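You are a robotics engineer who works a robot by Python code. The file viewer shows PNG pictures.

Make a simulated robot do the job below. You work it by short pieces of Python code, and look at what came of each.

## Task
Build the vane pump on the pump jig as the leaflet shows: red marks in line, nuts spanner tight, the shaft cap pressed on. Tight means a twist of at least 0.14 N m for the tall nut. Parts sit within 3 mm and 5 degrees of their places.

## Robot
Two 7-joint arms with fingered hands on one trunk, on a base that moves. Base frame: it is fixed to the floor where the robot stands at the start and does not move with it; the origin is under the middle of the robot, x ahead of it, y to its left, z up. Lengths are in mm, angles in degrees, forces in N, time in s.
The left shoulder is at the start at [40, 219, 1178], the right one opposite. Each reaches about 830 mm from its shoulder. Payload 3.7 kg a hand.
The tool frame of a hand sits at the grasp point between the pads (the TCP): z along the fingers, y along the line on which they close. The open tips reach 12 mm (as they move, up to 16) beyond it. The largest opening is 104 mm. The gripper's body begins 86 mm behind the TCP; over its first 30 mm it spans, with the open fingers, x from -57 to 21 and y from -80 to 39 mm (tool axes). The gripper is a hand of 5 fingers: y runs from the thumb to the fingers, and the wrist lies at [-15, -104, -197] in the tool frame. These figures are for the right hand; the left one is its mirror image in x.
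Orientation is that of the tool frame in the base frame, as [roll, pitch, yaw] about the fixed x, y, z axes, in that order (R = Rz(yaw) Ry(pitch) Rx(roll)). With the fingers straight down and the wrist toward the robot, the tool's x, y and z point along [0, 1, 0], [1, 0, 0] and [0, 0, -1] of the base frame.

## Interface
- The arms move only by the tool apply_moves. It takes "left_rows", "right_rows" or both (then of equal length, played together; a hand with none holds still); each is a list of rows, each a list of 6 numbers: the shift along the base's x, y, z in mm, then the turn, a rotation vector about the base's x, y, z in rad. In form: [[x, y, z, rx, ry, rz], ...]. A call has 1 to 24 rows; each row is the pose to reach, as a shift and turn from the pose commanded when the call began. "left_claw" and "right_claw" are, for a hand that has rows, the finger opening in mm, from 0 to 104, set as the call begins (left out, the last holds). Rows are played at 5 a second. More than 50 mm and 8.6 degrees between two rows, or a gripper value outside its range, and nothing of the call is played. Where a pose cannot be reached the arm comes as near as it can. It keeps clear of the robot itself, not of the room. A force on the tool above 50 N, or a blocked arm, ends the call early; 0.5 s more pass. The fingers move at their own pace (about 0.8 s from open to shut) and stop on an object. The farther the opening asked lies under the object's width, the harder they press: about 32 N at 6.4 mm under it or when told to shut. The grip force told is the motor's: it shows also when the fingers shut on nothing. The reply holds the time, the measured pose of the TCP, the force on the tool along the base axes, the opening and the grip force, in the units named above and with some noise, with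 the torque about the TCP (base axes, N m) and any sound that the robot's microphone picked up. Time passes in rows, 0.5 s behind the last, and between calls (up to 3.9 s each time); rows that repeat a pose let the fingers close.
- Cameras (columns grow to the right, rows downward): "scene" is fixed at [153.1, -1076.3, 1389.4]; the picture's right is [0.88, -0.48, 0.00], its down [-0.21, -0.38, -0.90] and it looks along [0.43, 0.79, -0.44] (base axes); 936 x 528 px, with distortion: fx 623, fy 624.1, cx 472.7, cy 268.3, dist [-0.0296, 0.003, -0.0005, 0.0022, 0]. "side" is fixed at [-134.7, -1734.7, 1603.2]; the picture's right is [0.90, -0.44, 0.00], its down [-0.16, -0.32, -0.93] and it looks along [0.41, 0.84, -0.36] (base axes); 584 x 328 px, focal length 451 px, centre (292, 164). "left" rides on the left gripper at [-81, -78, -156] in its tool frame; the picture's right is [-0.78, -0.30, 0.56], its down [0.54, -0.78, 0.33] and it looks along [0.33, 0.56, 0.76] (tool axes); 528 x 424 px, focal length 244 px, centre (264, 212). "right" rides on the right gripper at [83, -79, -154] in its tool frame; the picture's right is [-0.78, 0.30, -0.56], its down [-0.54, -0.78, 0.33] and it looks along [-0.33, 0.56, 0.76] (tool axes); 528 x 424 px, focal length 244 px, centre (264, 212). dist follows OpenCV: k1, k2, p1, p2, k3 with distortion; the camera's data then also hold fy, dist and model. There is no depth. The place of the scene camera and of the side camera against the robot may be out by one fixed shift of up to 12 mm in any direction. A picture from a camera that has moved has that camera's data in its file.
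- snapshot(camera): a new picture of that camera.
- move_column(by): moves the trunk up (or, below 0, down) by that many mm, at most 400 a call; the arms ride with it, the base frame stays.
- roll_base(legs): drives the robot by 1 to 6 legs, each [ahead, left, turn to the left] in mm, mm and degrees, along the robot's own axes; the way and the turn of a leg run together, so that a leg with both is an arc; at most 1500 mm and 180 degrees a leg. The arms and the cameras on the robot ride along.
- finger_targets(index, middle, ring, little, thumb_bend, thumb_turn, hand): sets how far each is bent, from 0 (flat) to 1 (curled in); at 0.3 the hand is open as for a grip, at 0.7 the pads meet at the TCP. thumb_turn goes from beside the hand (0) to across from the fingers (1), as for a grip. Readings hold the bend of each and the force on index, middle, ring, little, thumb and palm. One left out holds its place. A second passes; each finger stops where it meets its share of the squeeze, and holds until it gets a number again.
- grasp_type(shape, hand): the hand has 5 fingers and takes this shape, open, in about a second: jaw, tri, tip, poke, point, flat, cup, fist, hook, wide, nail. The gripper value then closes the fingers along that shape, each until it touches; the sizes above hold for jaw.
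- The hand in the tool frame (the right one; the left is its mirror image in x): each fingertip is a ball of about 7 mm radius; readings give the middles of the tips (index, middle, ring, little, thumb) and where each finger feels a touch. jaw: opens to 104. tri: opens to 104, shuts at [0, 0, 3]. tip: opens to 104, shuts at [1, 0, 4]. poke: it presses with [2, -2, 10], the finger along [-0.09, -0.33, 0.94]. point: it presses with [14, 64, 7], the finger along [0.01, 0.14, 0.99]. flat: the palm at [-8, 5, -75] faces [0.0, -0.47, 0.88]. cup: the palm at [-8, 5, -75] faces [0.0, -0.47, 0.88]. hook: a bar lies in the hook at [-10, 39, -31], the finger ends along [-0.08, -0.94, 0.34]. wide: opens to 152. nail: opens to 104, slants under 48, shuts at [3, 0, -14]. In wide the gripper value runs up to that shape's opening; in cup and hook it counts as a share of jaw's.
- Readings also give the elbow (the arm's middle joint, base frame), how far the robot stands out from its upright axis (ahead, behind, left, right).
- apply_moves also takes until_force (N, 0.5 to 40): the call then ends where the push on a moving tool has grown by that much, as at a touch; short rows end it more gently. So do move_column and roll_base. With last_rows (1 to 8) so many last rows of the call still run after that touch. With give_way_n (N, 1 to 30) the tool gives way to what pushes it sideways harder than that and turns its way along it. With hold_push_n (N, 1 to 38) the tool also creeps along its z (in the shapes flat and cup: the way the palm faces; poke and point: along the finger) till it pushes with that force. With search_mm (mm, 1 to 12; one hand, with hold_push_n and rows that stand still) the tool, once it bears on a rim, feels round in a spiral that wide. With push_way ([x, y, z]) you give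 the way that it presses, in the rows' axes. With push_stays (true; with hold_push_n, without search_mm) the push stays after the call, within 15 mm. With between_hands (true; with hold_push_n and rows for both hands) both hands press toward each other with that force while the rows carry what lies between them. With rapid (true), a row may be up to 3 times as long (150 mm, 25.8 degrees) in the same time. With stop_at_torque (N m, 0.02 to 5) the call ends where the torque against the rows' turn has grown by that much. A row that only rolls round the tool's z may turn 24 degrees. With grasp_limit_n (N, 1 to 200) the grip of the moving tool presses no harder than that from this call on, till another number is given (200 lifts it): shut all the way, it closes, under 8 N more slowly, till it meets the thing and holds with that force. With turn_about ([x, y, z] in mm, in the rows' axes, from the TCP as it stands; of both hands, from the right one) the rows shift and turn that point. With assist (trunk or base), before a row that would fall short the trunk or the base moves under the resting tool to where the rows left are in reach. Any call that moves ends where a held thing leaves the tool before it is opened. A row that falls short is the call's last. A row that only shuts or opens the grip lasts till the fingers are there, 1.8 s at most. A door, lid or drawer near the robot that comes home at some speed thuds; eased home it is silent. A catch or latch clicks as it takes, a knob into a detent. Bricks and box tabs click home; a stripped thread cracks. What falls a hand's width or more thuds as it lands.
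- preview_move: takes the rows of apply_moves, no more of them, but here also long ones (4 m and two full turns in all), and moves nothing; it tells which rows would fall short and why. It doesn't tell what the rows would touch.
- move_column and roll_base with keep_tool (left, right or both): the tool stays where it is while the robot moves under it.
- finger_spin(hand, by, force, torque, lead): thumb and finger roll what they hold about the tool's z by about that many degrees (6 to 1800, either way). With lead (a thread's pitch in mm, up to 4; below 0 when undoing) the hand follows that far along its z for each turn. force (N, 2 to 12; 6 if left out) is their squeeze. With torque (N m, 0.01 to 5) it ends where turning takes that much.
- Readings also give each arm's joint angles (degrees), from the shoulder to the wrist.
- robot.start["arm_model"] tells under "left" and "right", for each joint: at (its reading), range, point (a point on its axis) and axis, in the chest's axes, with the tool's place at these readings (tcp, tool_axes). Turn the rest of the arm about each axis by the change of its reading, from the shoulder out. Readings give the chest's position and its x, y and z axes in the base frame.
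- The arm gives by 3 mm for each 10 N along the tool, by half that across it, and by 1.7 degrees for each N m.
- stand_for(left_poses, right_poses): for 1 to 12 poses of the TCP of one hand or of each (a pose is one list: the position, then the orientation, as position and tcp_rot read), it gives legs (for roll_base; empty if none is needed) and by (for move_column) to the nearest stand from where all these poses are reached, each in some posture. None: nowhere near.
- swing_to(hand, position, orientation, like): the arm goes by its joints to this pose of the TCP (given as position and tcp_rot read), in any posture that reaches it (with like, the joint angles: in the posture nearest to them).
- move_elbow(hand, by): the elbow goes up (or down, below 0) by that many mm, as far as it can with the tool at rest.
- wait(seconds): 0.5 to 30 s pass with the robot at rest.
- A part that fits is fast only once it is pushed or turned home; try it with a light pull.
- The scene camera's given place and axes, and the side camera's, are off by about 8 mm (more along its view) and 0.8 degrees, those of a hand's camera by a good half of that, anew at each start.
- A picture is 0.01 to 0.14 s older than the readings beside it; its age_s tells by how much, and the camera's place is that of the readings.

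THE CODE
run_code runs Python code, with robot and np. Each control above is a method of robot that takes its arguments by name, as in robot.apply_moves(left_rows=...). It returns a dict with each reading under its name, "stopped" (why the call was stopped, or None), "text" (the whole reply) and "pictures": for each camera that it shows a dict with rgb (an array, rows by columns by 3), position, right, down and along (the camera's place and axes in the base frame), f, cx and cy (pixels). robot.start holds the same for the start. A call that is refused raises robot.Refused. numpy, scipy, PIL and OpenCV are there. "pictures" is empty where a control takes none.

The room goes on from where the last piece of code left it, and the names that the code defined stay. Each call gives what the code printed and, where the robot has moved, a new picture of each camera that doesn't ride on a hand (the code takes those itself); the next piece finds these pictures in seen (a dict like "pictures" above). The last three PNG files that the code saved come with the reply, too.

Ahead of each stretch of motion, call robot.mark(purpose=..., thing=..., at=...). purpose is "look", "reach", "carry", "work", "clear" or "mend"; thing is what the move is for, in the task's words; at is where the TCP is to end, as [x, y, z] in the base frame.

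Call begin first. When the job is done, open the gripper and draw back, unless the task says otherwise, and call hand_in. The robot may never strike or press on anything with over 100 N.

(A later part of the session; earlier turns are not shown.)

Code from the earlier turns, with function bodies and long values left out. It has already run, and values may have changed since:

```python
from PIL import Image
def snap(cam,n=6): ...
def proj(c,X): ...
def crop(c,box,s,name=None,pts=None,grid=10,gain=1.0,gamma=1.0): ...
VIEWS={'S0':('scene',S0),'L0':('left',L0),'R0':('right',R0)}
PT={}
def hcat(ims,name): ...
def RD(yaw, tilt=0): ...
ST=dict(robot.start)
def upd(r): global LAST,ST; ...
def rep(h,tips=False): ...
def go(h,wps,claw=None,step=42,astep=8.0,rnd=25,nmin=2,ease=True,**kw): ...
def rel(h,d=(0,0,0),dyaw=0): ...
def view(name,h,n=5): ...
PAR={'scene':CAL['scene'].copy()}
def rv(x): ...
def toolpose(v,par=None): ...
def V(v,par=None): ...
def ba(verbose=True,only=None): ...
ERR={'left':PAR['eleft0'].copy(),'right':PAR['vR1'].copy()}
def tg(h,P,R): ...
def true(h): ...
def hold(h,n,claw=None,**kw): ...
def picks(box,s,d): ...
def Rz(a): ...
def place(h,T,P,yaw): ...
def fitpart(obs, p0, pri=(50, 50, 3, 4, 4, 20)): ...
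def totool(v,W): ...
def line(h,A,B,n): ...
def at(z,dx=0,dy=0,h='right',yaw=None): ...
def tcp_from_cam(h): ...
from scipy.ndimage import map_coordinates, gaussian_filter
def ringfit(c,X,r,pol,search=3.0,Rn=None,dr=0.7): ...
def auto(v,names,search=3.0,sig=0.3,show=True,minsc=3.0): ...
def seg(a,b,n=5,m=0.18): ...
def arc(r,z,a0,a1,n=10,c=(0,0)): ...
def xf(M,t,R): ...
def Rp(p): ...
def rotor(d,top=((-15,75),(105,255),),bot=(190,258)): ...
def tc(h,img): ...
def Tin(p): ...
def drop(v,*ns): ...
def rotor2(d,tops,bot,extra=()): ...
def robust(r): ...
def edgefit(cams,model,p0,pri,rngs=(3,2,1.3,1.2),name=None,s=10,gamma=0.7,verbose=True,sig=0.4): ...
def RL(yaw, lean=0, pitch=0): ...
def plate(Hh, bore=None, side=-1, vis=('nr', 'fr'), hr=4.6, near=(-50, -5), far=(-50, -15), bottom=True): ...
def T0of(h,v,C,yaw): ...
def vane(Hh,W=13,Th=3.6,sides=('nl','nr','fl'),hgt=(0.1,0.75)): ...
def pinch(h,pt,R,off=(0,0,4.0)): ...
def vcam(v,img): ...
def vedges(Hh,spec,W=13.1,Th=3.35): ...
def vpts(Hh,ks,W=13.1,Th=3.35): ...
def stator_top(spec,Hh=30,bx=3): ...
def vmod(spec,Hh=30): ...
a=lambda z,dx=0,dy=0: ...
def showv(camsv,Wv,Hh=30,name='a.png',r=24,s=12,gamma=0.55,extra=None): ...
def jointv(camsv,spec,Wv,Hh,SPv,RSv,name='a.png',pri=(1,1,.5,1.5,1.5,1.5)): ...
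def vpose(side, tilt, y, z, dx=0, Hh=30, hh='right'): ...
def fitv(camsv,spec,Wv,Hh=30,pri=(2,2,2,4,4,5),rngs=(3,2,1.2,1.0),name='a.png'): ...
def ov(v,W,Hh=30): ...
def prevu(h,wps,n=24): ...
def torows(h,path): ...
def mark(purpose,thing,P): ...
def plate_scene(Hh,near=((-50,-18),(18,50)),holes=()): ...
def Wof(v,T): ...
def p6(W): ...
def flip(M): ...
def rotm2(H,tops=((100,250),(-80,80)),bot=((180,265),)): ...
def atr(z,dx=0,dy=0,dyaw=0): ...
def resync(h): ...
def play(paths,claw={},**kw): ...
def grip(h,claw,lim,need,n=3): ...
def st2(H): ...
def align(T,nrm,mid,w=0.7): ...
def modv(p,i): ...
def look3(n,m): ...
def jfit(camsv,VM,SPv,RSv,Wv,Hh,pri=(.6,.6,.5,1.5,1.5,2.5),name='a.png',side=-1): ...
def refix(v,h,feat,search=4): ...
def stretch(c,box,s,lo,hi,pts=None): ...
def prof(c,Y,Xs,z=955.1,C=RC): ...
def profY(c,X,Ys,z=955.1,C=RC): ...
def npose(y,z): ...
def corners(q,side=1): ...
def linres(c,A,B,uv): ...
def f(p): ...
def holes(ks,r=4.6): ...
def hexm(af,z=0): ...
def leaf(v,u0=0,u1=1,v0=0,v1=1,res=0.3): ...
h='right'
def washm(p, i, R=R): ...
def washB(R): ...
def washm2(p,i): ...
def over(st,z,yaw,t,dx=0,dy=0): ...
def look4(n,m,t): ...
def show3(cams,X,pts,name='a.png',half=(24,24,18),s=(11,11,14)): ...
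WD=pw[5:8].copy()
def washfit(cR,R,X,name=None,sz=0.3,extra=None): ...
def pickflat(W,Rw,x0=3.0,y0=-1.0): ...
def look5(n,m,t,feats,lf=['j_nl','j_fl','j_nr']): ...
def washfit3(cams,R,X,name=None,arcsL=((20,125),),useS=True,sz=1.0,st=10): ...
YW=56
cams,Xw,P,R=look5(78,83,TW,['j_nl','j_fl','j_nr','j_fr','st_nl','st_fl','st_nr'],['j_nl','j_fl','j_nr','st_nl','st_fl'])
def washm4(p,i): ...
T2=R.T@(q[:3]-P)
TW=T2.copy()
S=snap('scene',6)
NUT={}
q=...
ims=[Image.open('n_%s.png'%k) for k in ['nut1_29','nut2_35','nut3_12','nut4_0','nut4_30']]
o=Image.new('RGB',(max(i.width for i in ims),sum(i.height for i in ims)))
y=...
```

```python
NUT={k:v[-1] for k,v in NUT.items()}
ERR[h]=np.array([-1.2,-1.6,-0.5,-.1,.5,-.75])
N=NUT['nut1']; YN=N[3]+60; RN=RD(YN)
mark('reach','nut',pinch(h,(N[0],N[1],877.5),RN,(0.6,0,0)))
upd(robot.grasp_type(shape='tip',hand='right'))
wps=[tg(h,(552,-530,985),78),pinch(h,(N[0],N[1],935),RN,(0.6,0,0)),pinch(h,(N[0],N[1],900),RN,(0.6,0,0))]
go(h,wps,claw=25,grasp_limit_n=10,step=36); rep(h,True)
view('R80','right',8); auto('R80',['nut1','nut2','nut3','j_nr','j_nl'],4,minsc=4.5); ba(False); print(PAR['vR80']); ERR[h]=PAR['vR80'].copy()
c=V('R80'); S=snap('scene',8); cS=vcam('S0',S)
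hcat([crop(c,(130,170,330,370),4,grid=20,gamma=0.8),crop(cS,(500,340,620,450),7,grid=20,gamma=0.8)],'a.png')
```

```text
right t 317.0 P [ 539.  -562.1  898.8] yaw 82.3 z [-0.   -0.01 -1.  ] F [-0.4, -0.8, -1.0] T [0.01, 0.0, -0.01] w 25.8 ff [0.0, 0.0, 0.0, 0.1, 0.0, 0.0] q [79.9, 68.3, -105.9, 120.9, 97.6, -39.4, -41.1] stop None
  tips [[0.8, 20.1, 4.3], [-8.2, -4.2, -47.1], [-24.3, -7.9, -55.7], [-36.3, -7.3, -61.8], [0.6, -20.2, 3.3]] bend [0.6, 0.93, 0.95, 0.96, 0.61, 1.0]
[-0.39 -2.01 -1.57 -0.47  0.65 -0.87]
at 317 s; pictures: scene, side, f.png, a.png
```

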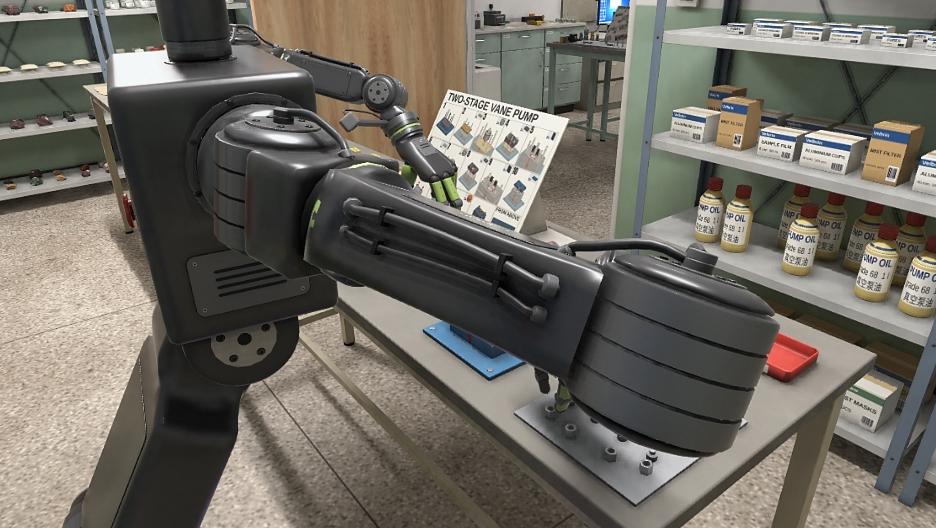

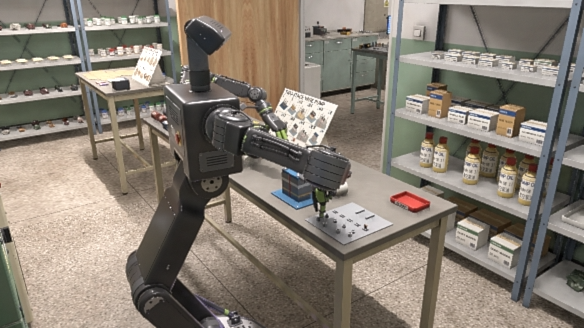

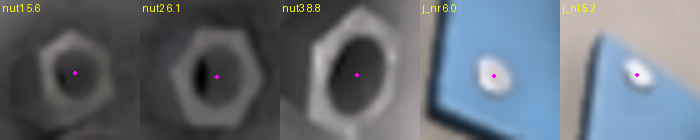

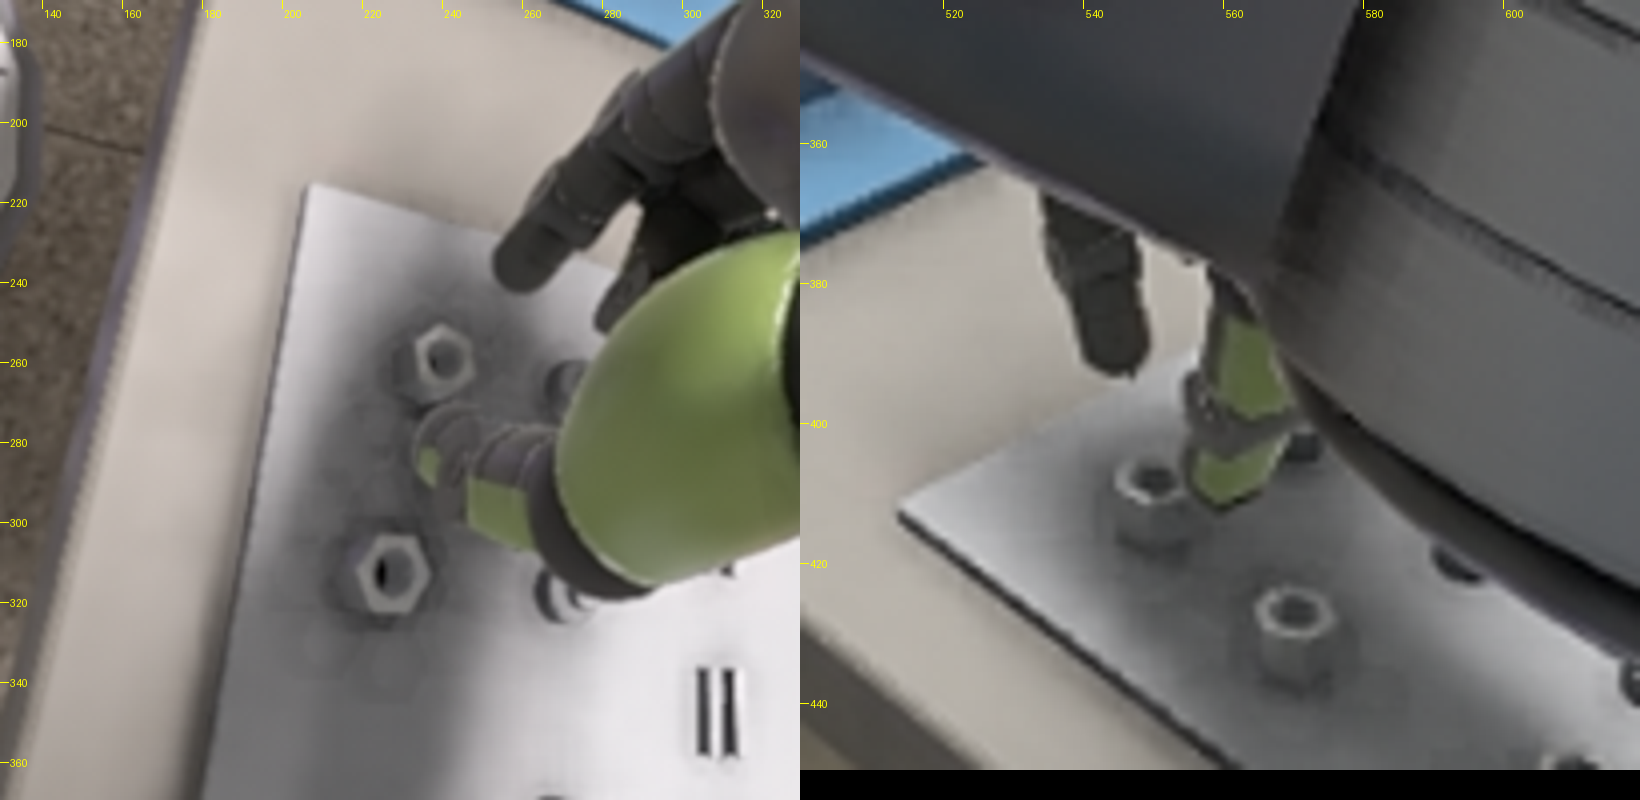

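```python
go(h,[pinch(h,(N[0],N[1],877.5),RN,(0.6,0,0))],step=12,until_force=3); rep(h)
ok=grip(h,0,8,6)
view('R81','right',8)
if ok and 8<ST['right_width']<15:
    mark('carry','nut',(PT['st_fl'][0],PT['st_fl'][1],990))
    go(h,[rel(h,(0,0,30))],step=12); rep(h,True)
view('R82','right',10); view('L86','left',8); PAR['vL86']=PAR['vL83'].copy(); S=snap('scene',8); cS=vcam('S0',S)
hcat([crop(VIEWS['R81'][1],(220,225,285,290),8,grid=20,gamma=0.7),crop(VIEWS['R82'][1],(220,225,285,290),8,grid=20,gamma=0.7),crop(cS,(520,360,580,420),9,grid=20,gamma=0.7)],'a.png')
```

```text
ENDED EARLY stopped in row 3 (right hand): the force on the tool changed by as much as was asked; the commanded pose now lies on the row's line, as far along as the tool got
right t 318.9 P [ 538.4 -560.9  878.4] yaw 82.3 z [ 0.  0. -1.] F [-0.3, 0.4, -0.2] T [0.03, -0.01, 0.03] w 25.8 ff [0.0, 0.1, 0.1, 0.1, 0.0, 0.0] q [77.7, 67.2, -107.3, 119.1, 96.8, -36.4, -42.6] stop stopped in row 3 (right hand): the force on the tool changed by as much as was asked; the commanded pose now lies on the row's line, as far along as the tool got
right t 320.4 P [ 537.3 -561.2  876.6] yaw 82.3 z [ 0.  0. -1.] F [0.4, -0.7, 1.0] T [-0.05, 0.0, -0.04] w 12.7 ff [6.2, 0.0, 0.0, 0.0, 7.0, 0.0] q [77.6, 67.2, -107.3, 119.1, 96.8, -36.3, -42.6] stop None
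  tips [[0.7, 12.3, 2.9], [-7.7, -4.1, -52.1], [-25.2, -7.3, -59.2], [-35.6, -8.0, -65.3], [-0.2, -11.2, 3.0]] bend [0.66, 0.96, 0.98, 0.99, 0.67, 1.0]
right t 321.7 P [ 537.4 -558.6  906.7] yaw 82.3 z [ 0.  0. -1.] F [0.3, -0.5, 0.4] T [-0.01, -0.01, 0.01] w 12.6 ff [6.3, 0.0, 0.1, 0.1, 6.4, 0.1] q [80.6, 69.1, -105.0, 122.1, 98.1, -40.3, -40.5] stop None
  tips [[0.7, 12.3, 2.9], [-8.6, -3.2, -57.9], [-24.5, -4.1, -65.0], [-37.3, -6.5, -70.2], [-0.2, -11.2, 3.0]] bend [0.66, 1.0, 1.0, 1.0, 0.67, 1.0]
at 322 s; pictures: scene, side, a.png
```

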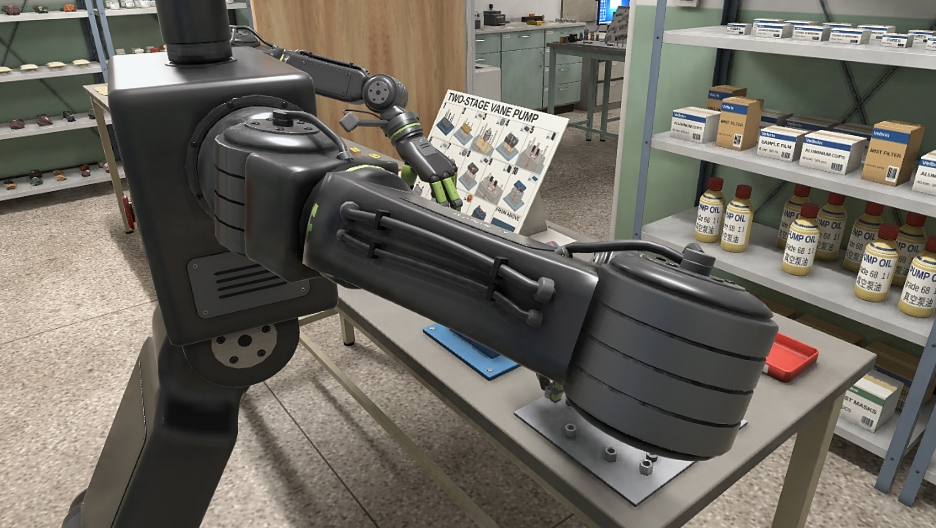

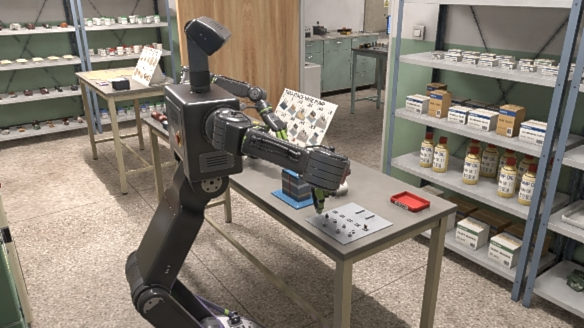

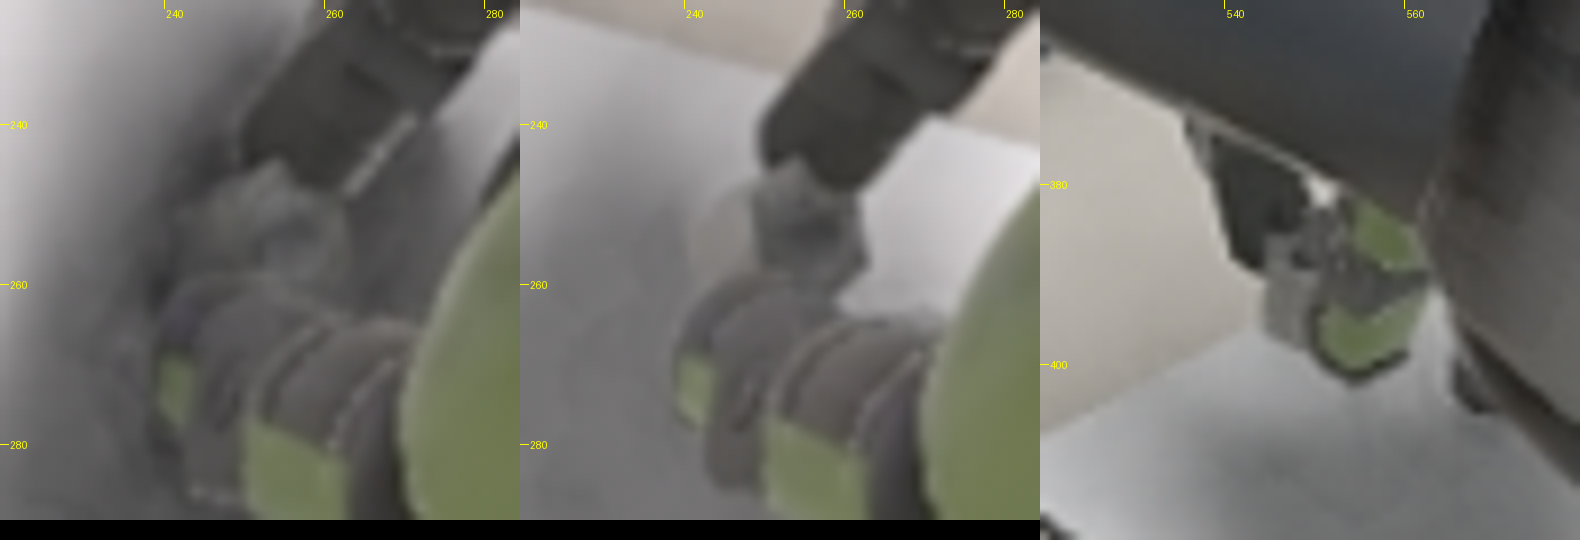

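```python
auto('R81',['nut2','nut3','j_nr','j_nl'],4,minsc=4.5,show=False); auto('R82',['nut2','nut3','j_nr','j_nl'],4,minsc=4.5,show=False); ba(False); print(PAR['vR81'],PAR['vR82'])
P,R=toolpose('R81'); TN=R.T@(np.array([N[0],N[1],876.8])-P); print('TN',TN)
TN[:2]=(TN[:2]+[0.3,0.5])/2
ERR[h]=np.array([-0.4,-2.0,-1.4,-.39,.5,-.87]); YW=110
mark('carry','nut',over('st_fl',990,YW,TN))
wps=[tg(h,(542,-545,965),86),tg(h,(552,-480,1020),95),over('st_fl',1024,YW-2,TN,0,-22),over('st_fl',999,YW,TN)]
r=prevu(h,wps); assert 'every row is in reach' in r['text']
go(h,wps,step=38); rep(h,True)
cams,Xn,P,R=look5(83,87,TN,['j_nl','j_nr','st_nl','st_nr'],['j_nl','j_fl','j_nr','st_nl']); print(Xn,PT['st_fl'])
def nutpts(X,R): 
    B=washB(R)@Rz(30); return np.vstack([xf(hexm(12.8),X,B)[::2,:3],xf(hexm(12.8,-13),X,B)[::2,:3]])
pts=np.vstack([nutpts(Xn,R),arc(3.2,0,0,315,8)[:,:3]+PT['st_fl']])
show3(cams,Xn-[0,0,9],pts)
```

```text
[-0.37 -1.38 -2.7  -0.39  0.57 -0.94] [-0.87 -0.48 -2.12 -0.37  0.56 -0.91]
TN [ 0.54 -0.63 -0.19]
9 rows: every row is in reach
right fingertips at the last pose, as now bent (base frame): [[561.0, -305.0, 995.0], [575.0, -316.0, 1056.0], [591.0, -311.0, 1063.0], [603.0, -309.0, 1068.0], [570.0, -326.0, 995.0]]
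right t 325.0 P [ 565.6 -315.7  998.8] yaw 109.9 z [ 0. -0. -1.] F [0.0, -0.1, -0.6] T [-0.02, 0.0, -0.01] w 12.2 ff [6.6, 0.1, 0.0, 0.0, 6.5, 0.0] q [91.3, 21.5, -96.9, 101.1, 112.2, -52.6, -39.1] stop None
  tips [[0.7, 12.3, 2.9], [-8.6, -3.2, -57.9], [-24.5, -4.1, -65.0], [-37.3, -6.5, -70.2], [0.9, -10.6, 3.1]] bend [0.66, 1.0, 1.0, 1.0, 0.67, 1.0]
[-1.65 -1.68 -1.41 -0.52  0.49 -0.98] [-1.42  1.07  1.8  -0.12  0.18  0.16]
[ 565.09 -315.92  998.99] [ 566.36 -316.23  980.62]
at 325 s; pictures: scene, side, f.png, a.png
```

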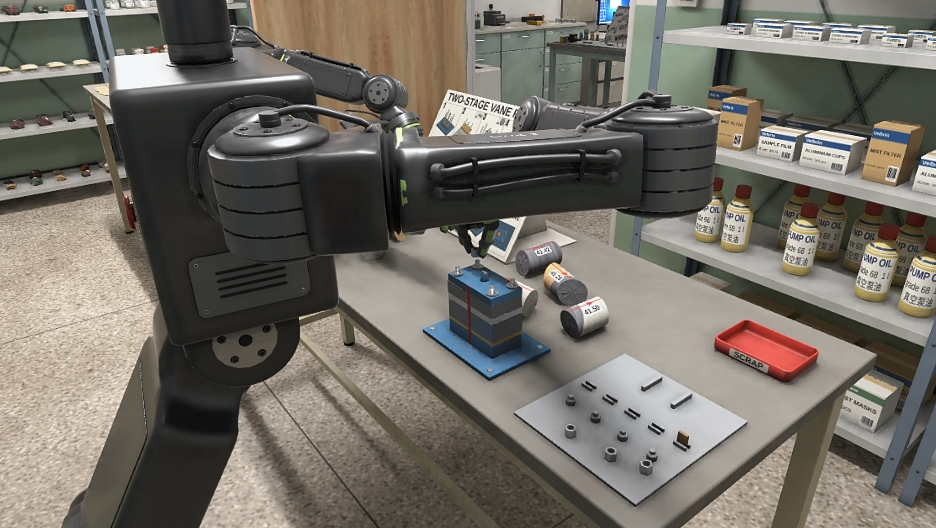

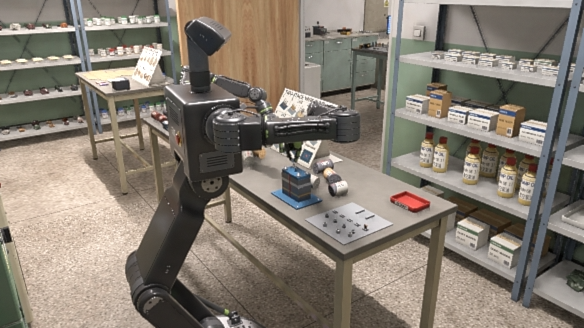

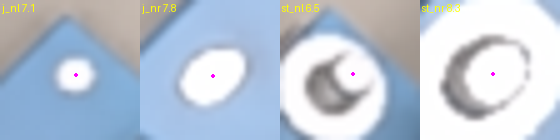

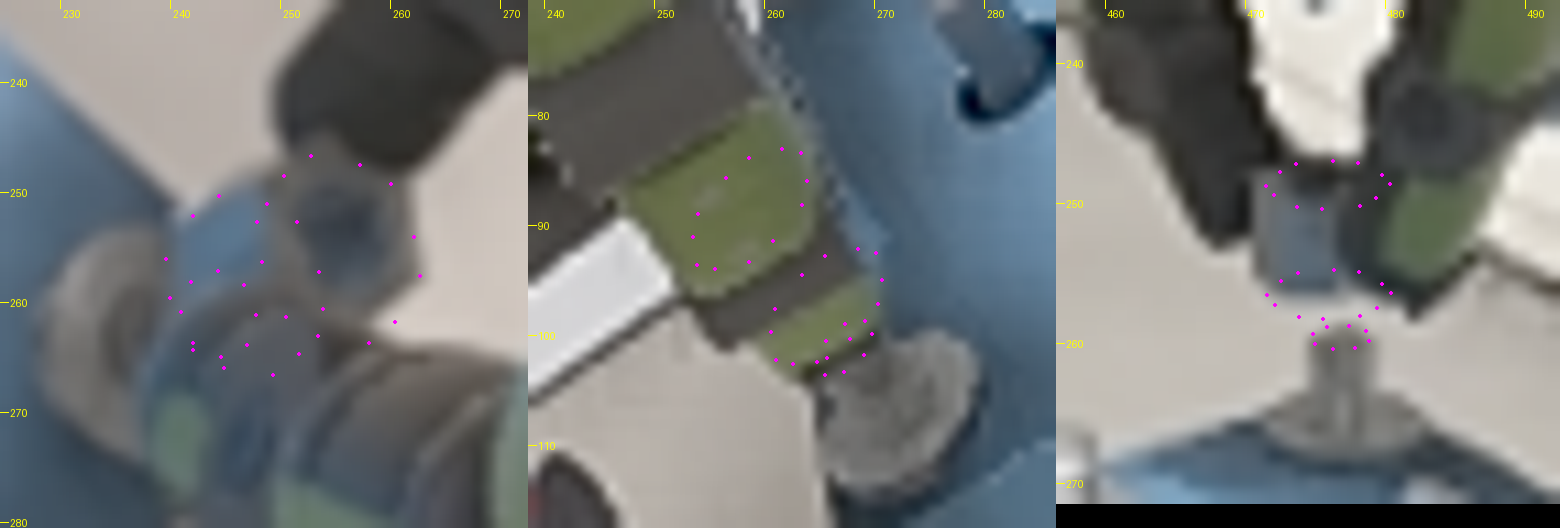

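```python
def prism(af,H,cpos,hole=3.9,sil_only=False):
    # local: top at z=0, flats' normals at 0,60..; cpos camera position in the local frame
    r=af/np.sqrt(3); a=np.radians(np.arange(7)*60-30); Vx=np.stack([r*np.cos(a),r*np.sin(a),0*a],1); out=[]
    vis=[(np.array([np.cos(np.radians(60*i)),np.sin(np.radians(60*i)),0])@cpos-af/2)>0 for i in range(6)]
    return Vx,vis
def nutmodel(cams,X0,B0,keeps,af=12.7,H=12.6):
    Ms=[]
    for c,keep in zip(cams,keeps):
        cp=B0.T@(c['position']-X0); Vx,vis=prism(af,H,cp); out=[];dz=np.array([0,0,-H])
        for i in range(6):
            out.append(seg(Vx[i],Vx[i+1],4,.2))
            if vis[i]: out.append(seg(Vx[i]+dz,Vx[i+1]+dz,4,.2))
            if vis[i]!=vis[i-1]: out.append(seg(Vx[i],Vx[i]+dz,6,.15))
        M=np.vstack(out); u=proj(c,xf(M,X0,B0)[:,:3]); Ms.append(M[keep(u)])
    return Ms
def nutfit(cams,X0,B0,keeps,pri=(2,2,2,4,4,10),name=None,af=12.7,H=12.6,rngs=(1.6,1.2,1,.9)):
    Ms=nutmodel(cams,np.array(X0),B0,keeps,af,H)
    def m(p,i):
        M=Ms[i].copy()
        if len(p)>6: M[:,2]*=p[6]/H
        return xf(M,p[:3],rv(p[3:6])@B0)
    return edgefit(cams,m,[*X0,0,0,0]+([H] if len(pri)>6 else []),pri,name=name,s=16,rngs=rngs)
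al=lambda u:np.ones(len(u),bool)
q=nutfit([V('R66'),V('R71')],NUT['nut3'][:3],Rz(NUT['nut3'][3]),[al,al],pri=(1,1,1,.1,.1,5,2),name='b.png')
B0=washB(R)@Rz(30)
kR=lambda u:(u[:,1]<259)|((u[:,0]>256)&(u[:,1]<261.5))
kS=lambda u:(u[:,0]<476.3)
q=nutfit([cams[0],cams[2]],Xn+R@np.array([0,1,-1]),B0,[kR,kS],name='a.png',H=q[6]); print(R.T@(q[:3]-P))
```

```text
edgefit [ 554.87 -658.87  876.52    0.      0.01    0.46   11.87] 
   sd [0.05 0.26 0.47 0.1  0.1  1.12 0.25] rms px 0.18
edgefit [ 563.89 -315.41 1000.15   -5.91   -3.06   -3.06] 
   sd [0.14 0.24 0.26 1.32 0.85 2.  ] rms px 0.23
[ 1.37  0.82 -1.35]
at 325 s; pictures: b.png, a.png
```

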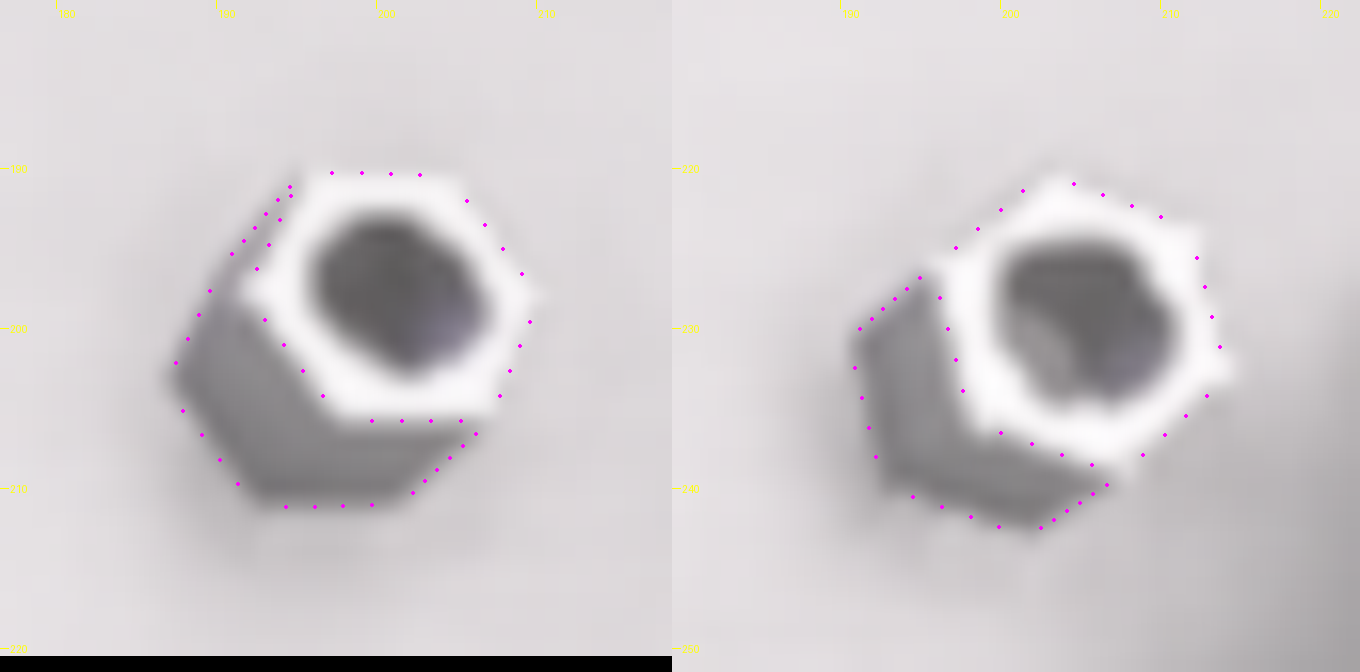

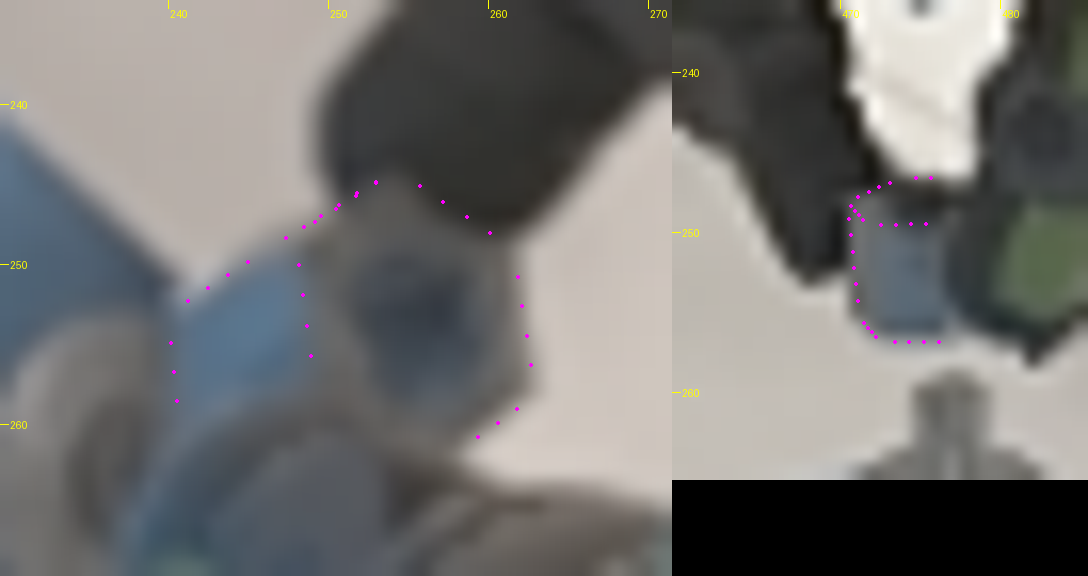

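```python
q1=q.copy(); b1=q[:3]+rv(q[3:6])@np.array([0,0,-12.])
q=nutfit([cams[0],cams[2]],Xn+R@np.array([.7,1,-1]),B0,[kR,kS],pri=(2,2,2,1.,1.,10),name='a.png',H=12); b2=q[:3]+rv(q[3:6])@np.array([0,0,-12.]); print(b1,b2)
TB=R.T@((b1+b2)/2-P); print('bottom in tool',TB)
go(h,[over('st_fl',983,YW,TB),over('st_fl',972,YW,TB)],step=2.6,rnd=0,until_force=1.8); rep(h,True); print(true(h)[0]+true(h)[1]@TB)
view('R84','right',8); view('L88','left',6); S=snap('scene',10)
PAR['vR84']=ERR[h].copy(); PAR['vL88']=PAR['vL87'].copy()
show3([V('R84'),V('L88'),vcam('S0',S)],PT['st_fl'],None,'b.png')
```

```text
edgefit [ 564.17 -315.8  1000.17   -1.5    -1.08   -0.47] 
   sd [0.15 0.24 0.27 0.84 0.72 2.38] rms px 0.26
[ 564.5  -316.66  988.23] [ 564.39 -316.11  988.17]
bottom in tool [ 1.18 -0.26 10.6 ]
ENDED EARLY stopped in row 7 (right hand): the force on the tool changed by as much as was asked; the commanded pose now lies on the row's line, as far along as the tool got
right t 327.0 P [ 567.8 -316.5  986.3] yaw 109.9 z [ 0. -0. -1.] F [1.2, -2.1, -0.7] T [-0.01, -0.01, -0.01] w 12.3 ff [5.3, 0.0, 0.0, 0.0, 7.3, 0.0] q [89.8, 21.2, -97.4, 100.3, 111.2, -52.1, -39.9] stop stopped in row 7 (right hand): the force on the tool changed by as much as was asked; the commanded pose now lies on the row's line, as far along as the tool got
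  tips [[0.7, 12.3, 2.9], [-8.6, -3.2, -57.9], [-24.5, -4.1, -65.0], [-37.3, -6.5, -70.2], [1.4, -11.9, 2.8]] bend [0.67, 1.0, 1.0, 1.0, 0.67, 1.0]
[ 566.36 -316.23  976.44]
at 327 s; pictures: scene, side, a.png, b.png
```

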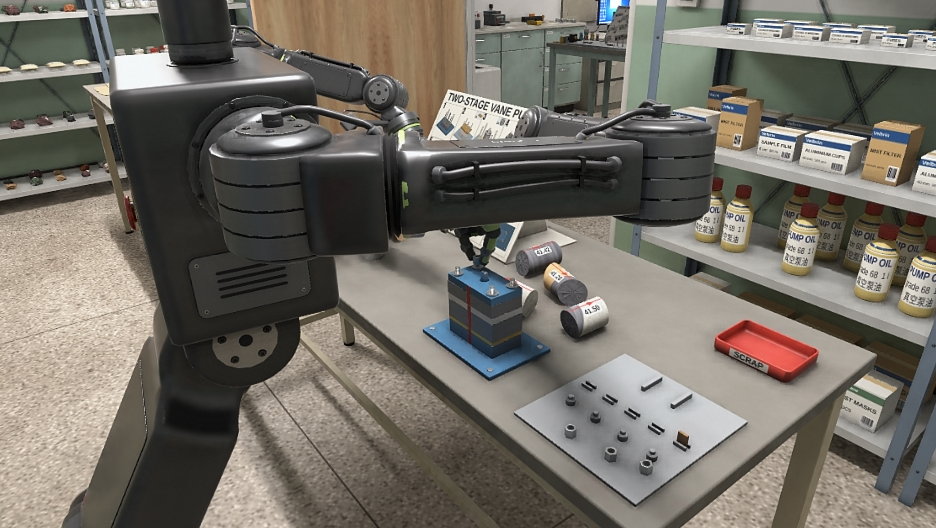

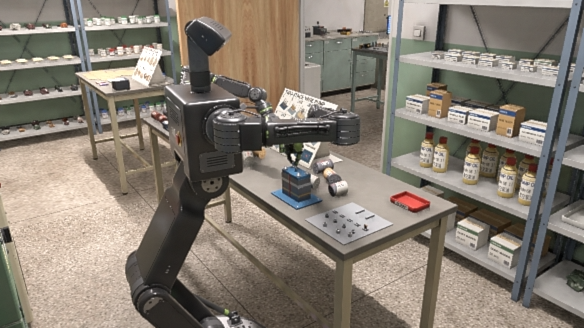

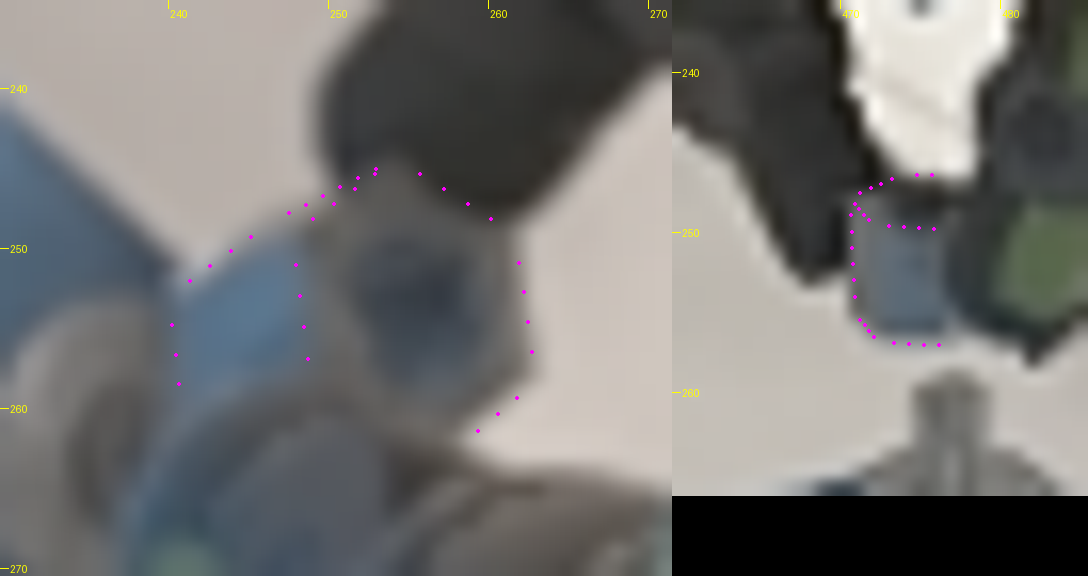

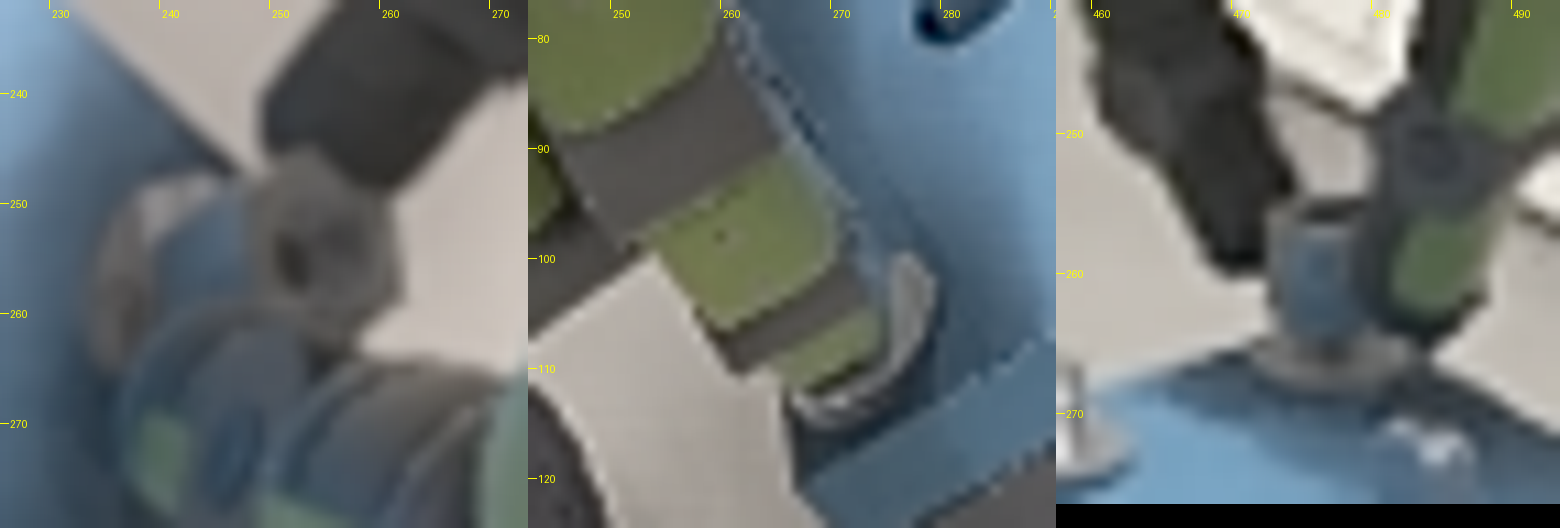

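```python
mark('work','nut',over('st_fl',970.6,YW,TB))
play({h:[rel(h,(0.2,-0.4,0))]*5},hold_push_n=2.5); rep(h,True); print(true(h)[0]+true(h)[1]@TB); print(LAST['text'][-600:])
view('R85','right',8); S=snap('scene',10); auto('R85',['j_nl','j_nr','st_nl','st_nr'],3,minsc=5.5,show=False); ba(False); print(PAR['vR85']); P,R=toolpose('R85'); print(P,P+R@TB)
cams=[V('R85'),vcam('S0',S)]
q=nutfit(cams,P+R@(TB-[0,0,12]),B0,[kR,lambda u:u[:,0]<478],pri=(2,2,2,1.,1.,10),name='a.png',H=12)
```

```text
right t 328.3 P [ 568.  -315.8  985.2] yaw 109.9 z [ 0. -0. -1.] F [-1.2, -2.0, 2.3] T [-0.01, -0.02, 0.02] w 12.2 ff [5.7, 0.0, 0.1, 0.0, 7.9, 0.1] q [89.6, 21.2, -97.3, 100.1, 111.1, -52.1, -40.0] stop None
  tips [[0.7, 12.3, 2.9], [-8.6, -3.2, -57.9], [-24.5, -4.1, -65.0], [-37.3, -6.5, -70.2], [1.5, -11.0, 2.5]] bend [0.67, 1.0, 1.0, 1.0, 0.67, 1.0]
[ 566.54 -316.58  975.13]
]
right_fingertips: [[0.7, 12.3, 2.9], [-8.6, -3.2, -57.9], [-24.5, -4.1, -65.0], [-37.3, -6.5, -70.2], [1.5, -11.0, 2.5]]
right_touch: [[1.1, 7.1, 3.4], -, -, -, [1.1, -6.0, 2.7]]
right_joint angles: [89.6, 21.2, -97.3, 100.1, 111.1, -52.1, -40.0]
right_elbow: [543.5, -689.5, 1225.4]
right joints allow a turn about the tool's z of: [180.0, -150.0]
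trunk travel left (down, up): [-465.0, 7.0]
robot x, y, heading: [193.6, -373.8, 0.2]
stands out: [474.0, 294.0, 597.0, 374.0]
chest position: [200.6, -374.7, 1227.0]
chest axes: [[1.0, 0.0012, -0.002], [-0.0012, 1.0, -0.0009], [0.002, 0.0009, 1.0]]
[-1.36 -1.52 -1.48 -0.6   0.41 -1.04]
[ 567.85 -315.77  985.66] [ 566.84 -316.43  975.06]
edgefit [ 566.24 -316.73  987.86   -1.4    -0.07    2.15] 
   sd [0.16 0.27 0.32 0.88 0.75 2.48] rms px 0.30
at 328 s; pictures: scene, side, a.png
```

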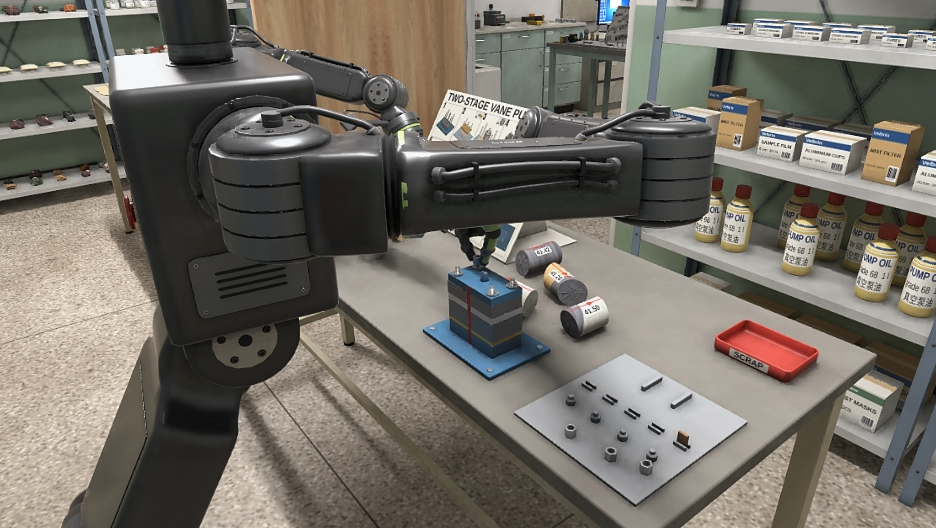

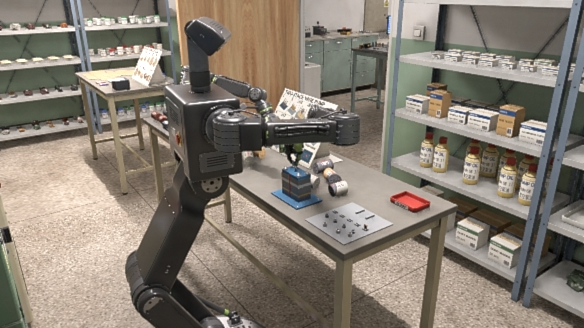

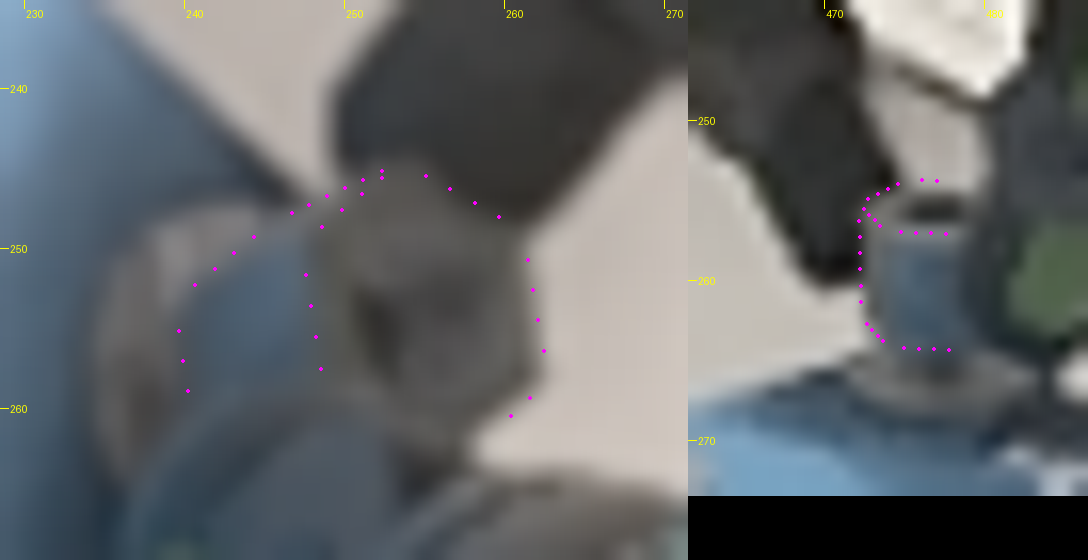

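```python
z0=q[2]
r=upd(robot.finger_spin(hand='right',by=360,force=6,torque=0.05,lead=1.25)); rep(h,True); print(r['text'][:700]); print([k for k in r if k not in ('pictures','text')])
resync(h)
view('R86','right',8); S=snap('scene',10); auto('R86',['j_nl','j_nr','st_nl','st_nr'],3,minsc=5.5,show=False); ba(False); print(PAR['vR86']); P,R=toolpose('R86'); print(P)
cams=[V('R86'),vcam('S0',S)]
view('L89','left',6); PAR['vL89']=PAR['vL87'].copy()
show3([cams[0],V('L89'),cams[1]],PT['st_fl'],None,'b.png')
```

```text
right t 344.9 P [ 568.5 -316.4  984.2] yaw 109.9 z [ 0. -0. -1.] F [0.2, 0.1, -0.2] T [0.0, 0.02, 0.04] w 20.6 ff [0.0, 0.1, 0.0, 0.0, 0.0, 0.1] q [89.4, 21.3, -97.4, 100.1, 111.0, -52.0, -40.1] stop None
  tips [[4.6, 15.8, 2.2], [-7.8, -3.4, -50.7], [-25.4, -6.5, -58.9], [-35.7, -6.4, -64.4], [-3.7, -15.3, 3.3]] bend [0.64, 0.95, 0.97, 0.99, 0.65, 1.0]
clock: 344.9
left_position: [561.9, -142.8, 990.5]
left_tcp_rot: [179.9, 0.3, 22.0]
left_ft_force: [0.9, 0.7, -0.2]
left_wrist_torque: [0.0, -0.01, 0.0]
left_width: 77.0
left_finger_force: 0.0
left_shape: tri
left_bend: [0.41, 0.4, 0.95, 0.96, 0.4, 0.99]
left_finger forces: [0.0, 0.1, 0.0, 0.1, 0.1, 0.1]
left_fingertips: [[-9.2, 45.4, 5.0], [8.0, 45.5, 3.7], [25.3, -7.1, -56.1], [37.7, -8.8, -60.7], [0.4, -45.9, 2.2]]
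left_joint angles: [111.9, 77.2, -122.3, 124.1, 107.0, -45.1, -31.9]
left_elbow: [320.3, 146.4, 1252.6]
right_position: [568.5, -316.4, 984.2]
right_tcp_rot: [-179.9, 0.0, -160.1]
right_ft_force: [0.2, 0.1, -0.2]
right_wrist_torque: [0.0, 0.02, 0.04]
right_width: 20.6
right_fin
['stopped', 'clock', 'left_position', 'left_tcp_rot', 'left_ft_force', 'left_wrist_torque', 'left_width', 'left_finger_force', 'left_shape', 'left_bend', 'left_finger forces', 'left_fingertips', 'left_joint angles', 'left_elbow', 'right_position', 'right_tcp_rot', 'right_ft_force', 'right_wrist_torque', 'right_width', 'right_finger_force', 'right_shape', 'right_bend', 'right_finger forces', 'right_fingertips', 'right_joint angles', 'right_elbow', 'trunk travel left (down, up)', 'robot x, y, heading', 'stands out', 'chest position', 'chest axes', 'fingers rolled', 'strokes']
[-1.55 -1.72 -1.59 -0.56  0.45 -0.98]
[ 568.35 -315.95  983.97]
at 345 s; pictures: scene, side, b.png
```

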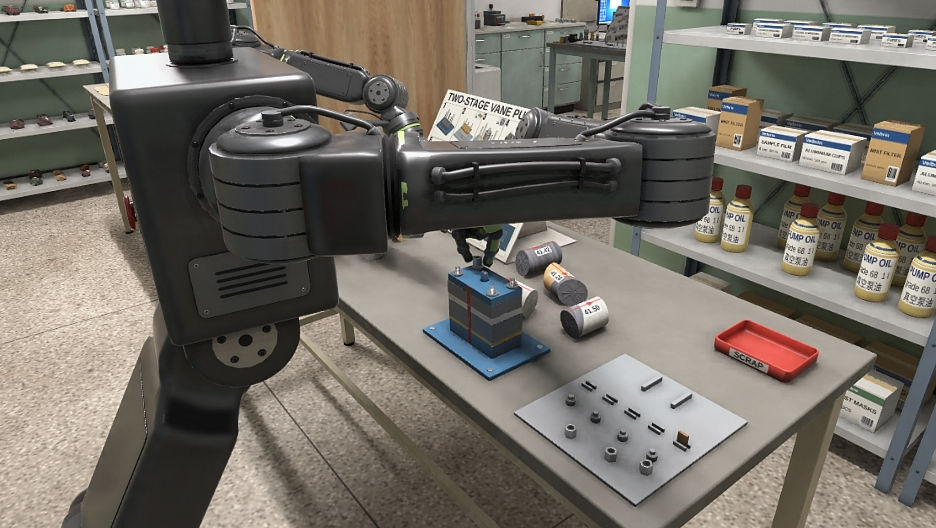

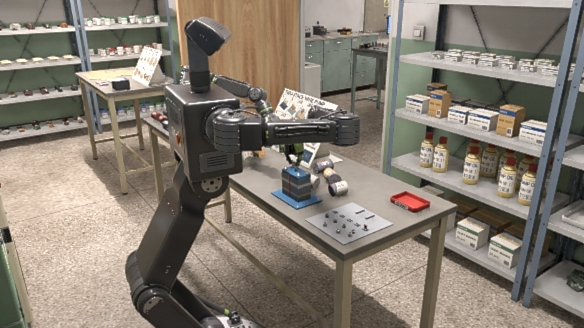

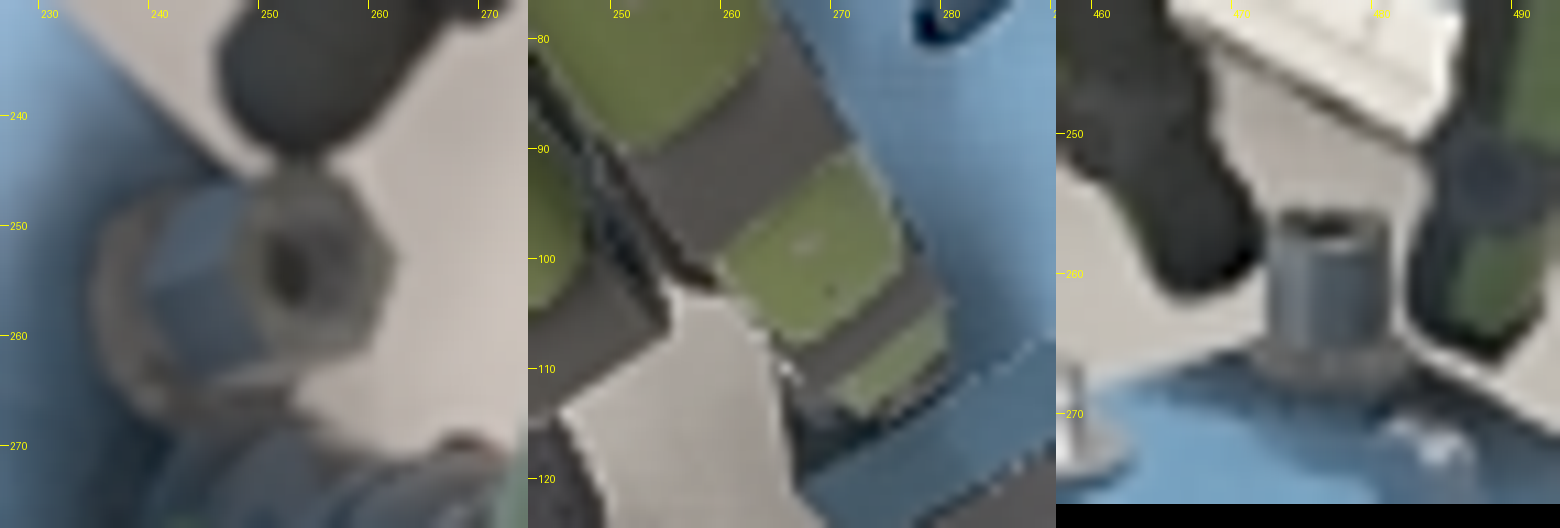

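```python
print(r['fingers rolled'],r['strokes'],r['text'][-300:])
def nutz(cams,st,z,keeps,yaws=(0,15,30,45),name='a.png'):
    res=[]
    for y in yaws:
        Ms=nutmodel(cams,np.array([*PT[st][:2],z]),Rz(y),keeps,12.7,12)
        m=lambda p,i: xf(Ms[i],p[:3],Rz(p[3]))
        import io,contextlib
        f=io.StringIO()
        with contextlib.redirect_stdout(f): p=edgefit(cams,m,[*PT[st][:2],z,y],[.4,.4,2,12],rngs=(1.6,1.2,1,.9))
        rms=float(f.getvalue().split('rms px')[1]); 
        # edge strength along the model
        sc=0
        for i,c in enumerate(cams):
            M=m(p,i);u=proj(c,M[:,:3]);t=proj(c,M[:,:3]+0.1*M[:,3:])-u;t/=np.linalg.norm(t,axis=1)[:,None];n=np.stack([-t[:,1],t[:,0]],1)
            im=255*(np.clip(c['rgb'],0,255)/255)**0.7
            s=lambda q:np.stack([map_coordinates(im[...,k],[q[:,1],q[:,0]],order=1) for k in range(3)],1)
            sc+=np.sqrt(np.linalg.norm(s(u+.7*n)-s(u-.7*n),axis=1)).mean()
        res.append((sc,rms,p))
    res.sort(key=lambda x:-x[0]); print([(round(a,2),b,np.round(p,1).tolist()) for a,b,p in res])
    p=res[0][2]; Ms=nutmodel(cams,p[:3],Rz(p[3]),keeps,12.7,12); m=lambda p,i: xf(Ms[i],p[:3],Rz(p[3]))
    return edgefit(cams,m,p,[.4,.4,2,12],rngs=(1.1,.9),name=name,s=16)
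q=nutz(cams,'st_fl',986.5,[al,al])
```

```text
358.0 8 -691.9, 1219.3]
trunk travel left (down, up): [-465.0, 7.0]
robot x, y, heading: [193.6, -373.8, 0.2]
stands out: [475.0, 294.0, 598.0, 374.0]
chest position: [201.5, -373.3, 1226.1]
chest axes: [[1.0, 0.0012, -0.0023], [-0.0012, 1.0, -0.0015], [0.0022, 0.0015, 1.0]]
fingers rolled: 358.0
strokes: 8
[(np.float32(14.21), 0.24, [566.5, -316.1, 985.0, 20.6]), (np.float32(14.05), 0.23, [566.5, -316.1, 985.0, 18.0]), (np.float32(13.87), 0.25, [566.5, -316.1, 985.0, 16.5]), (np.float32(13.57), 0.28, [566.3, -316.1, 985.4, 48.9])]
edgefit [ 566.57 -316.02  984.91   18.89] 
   sd [0.11 0.18 0.24 1.94] rms px 0.26
at 345 s; pictures: a.png
```

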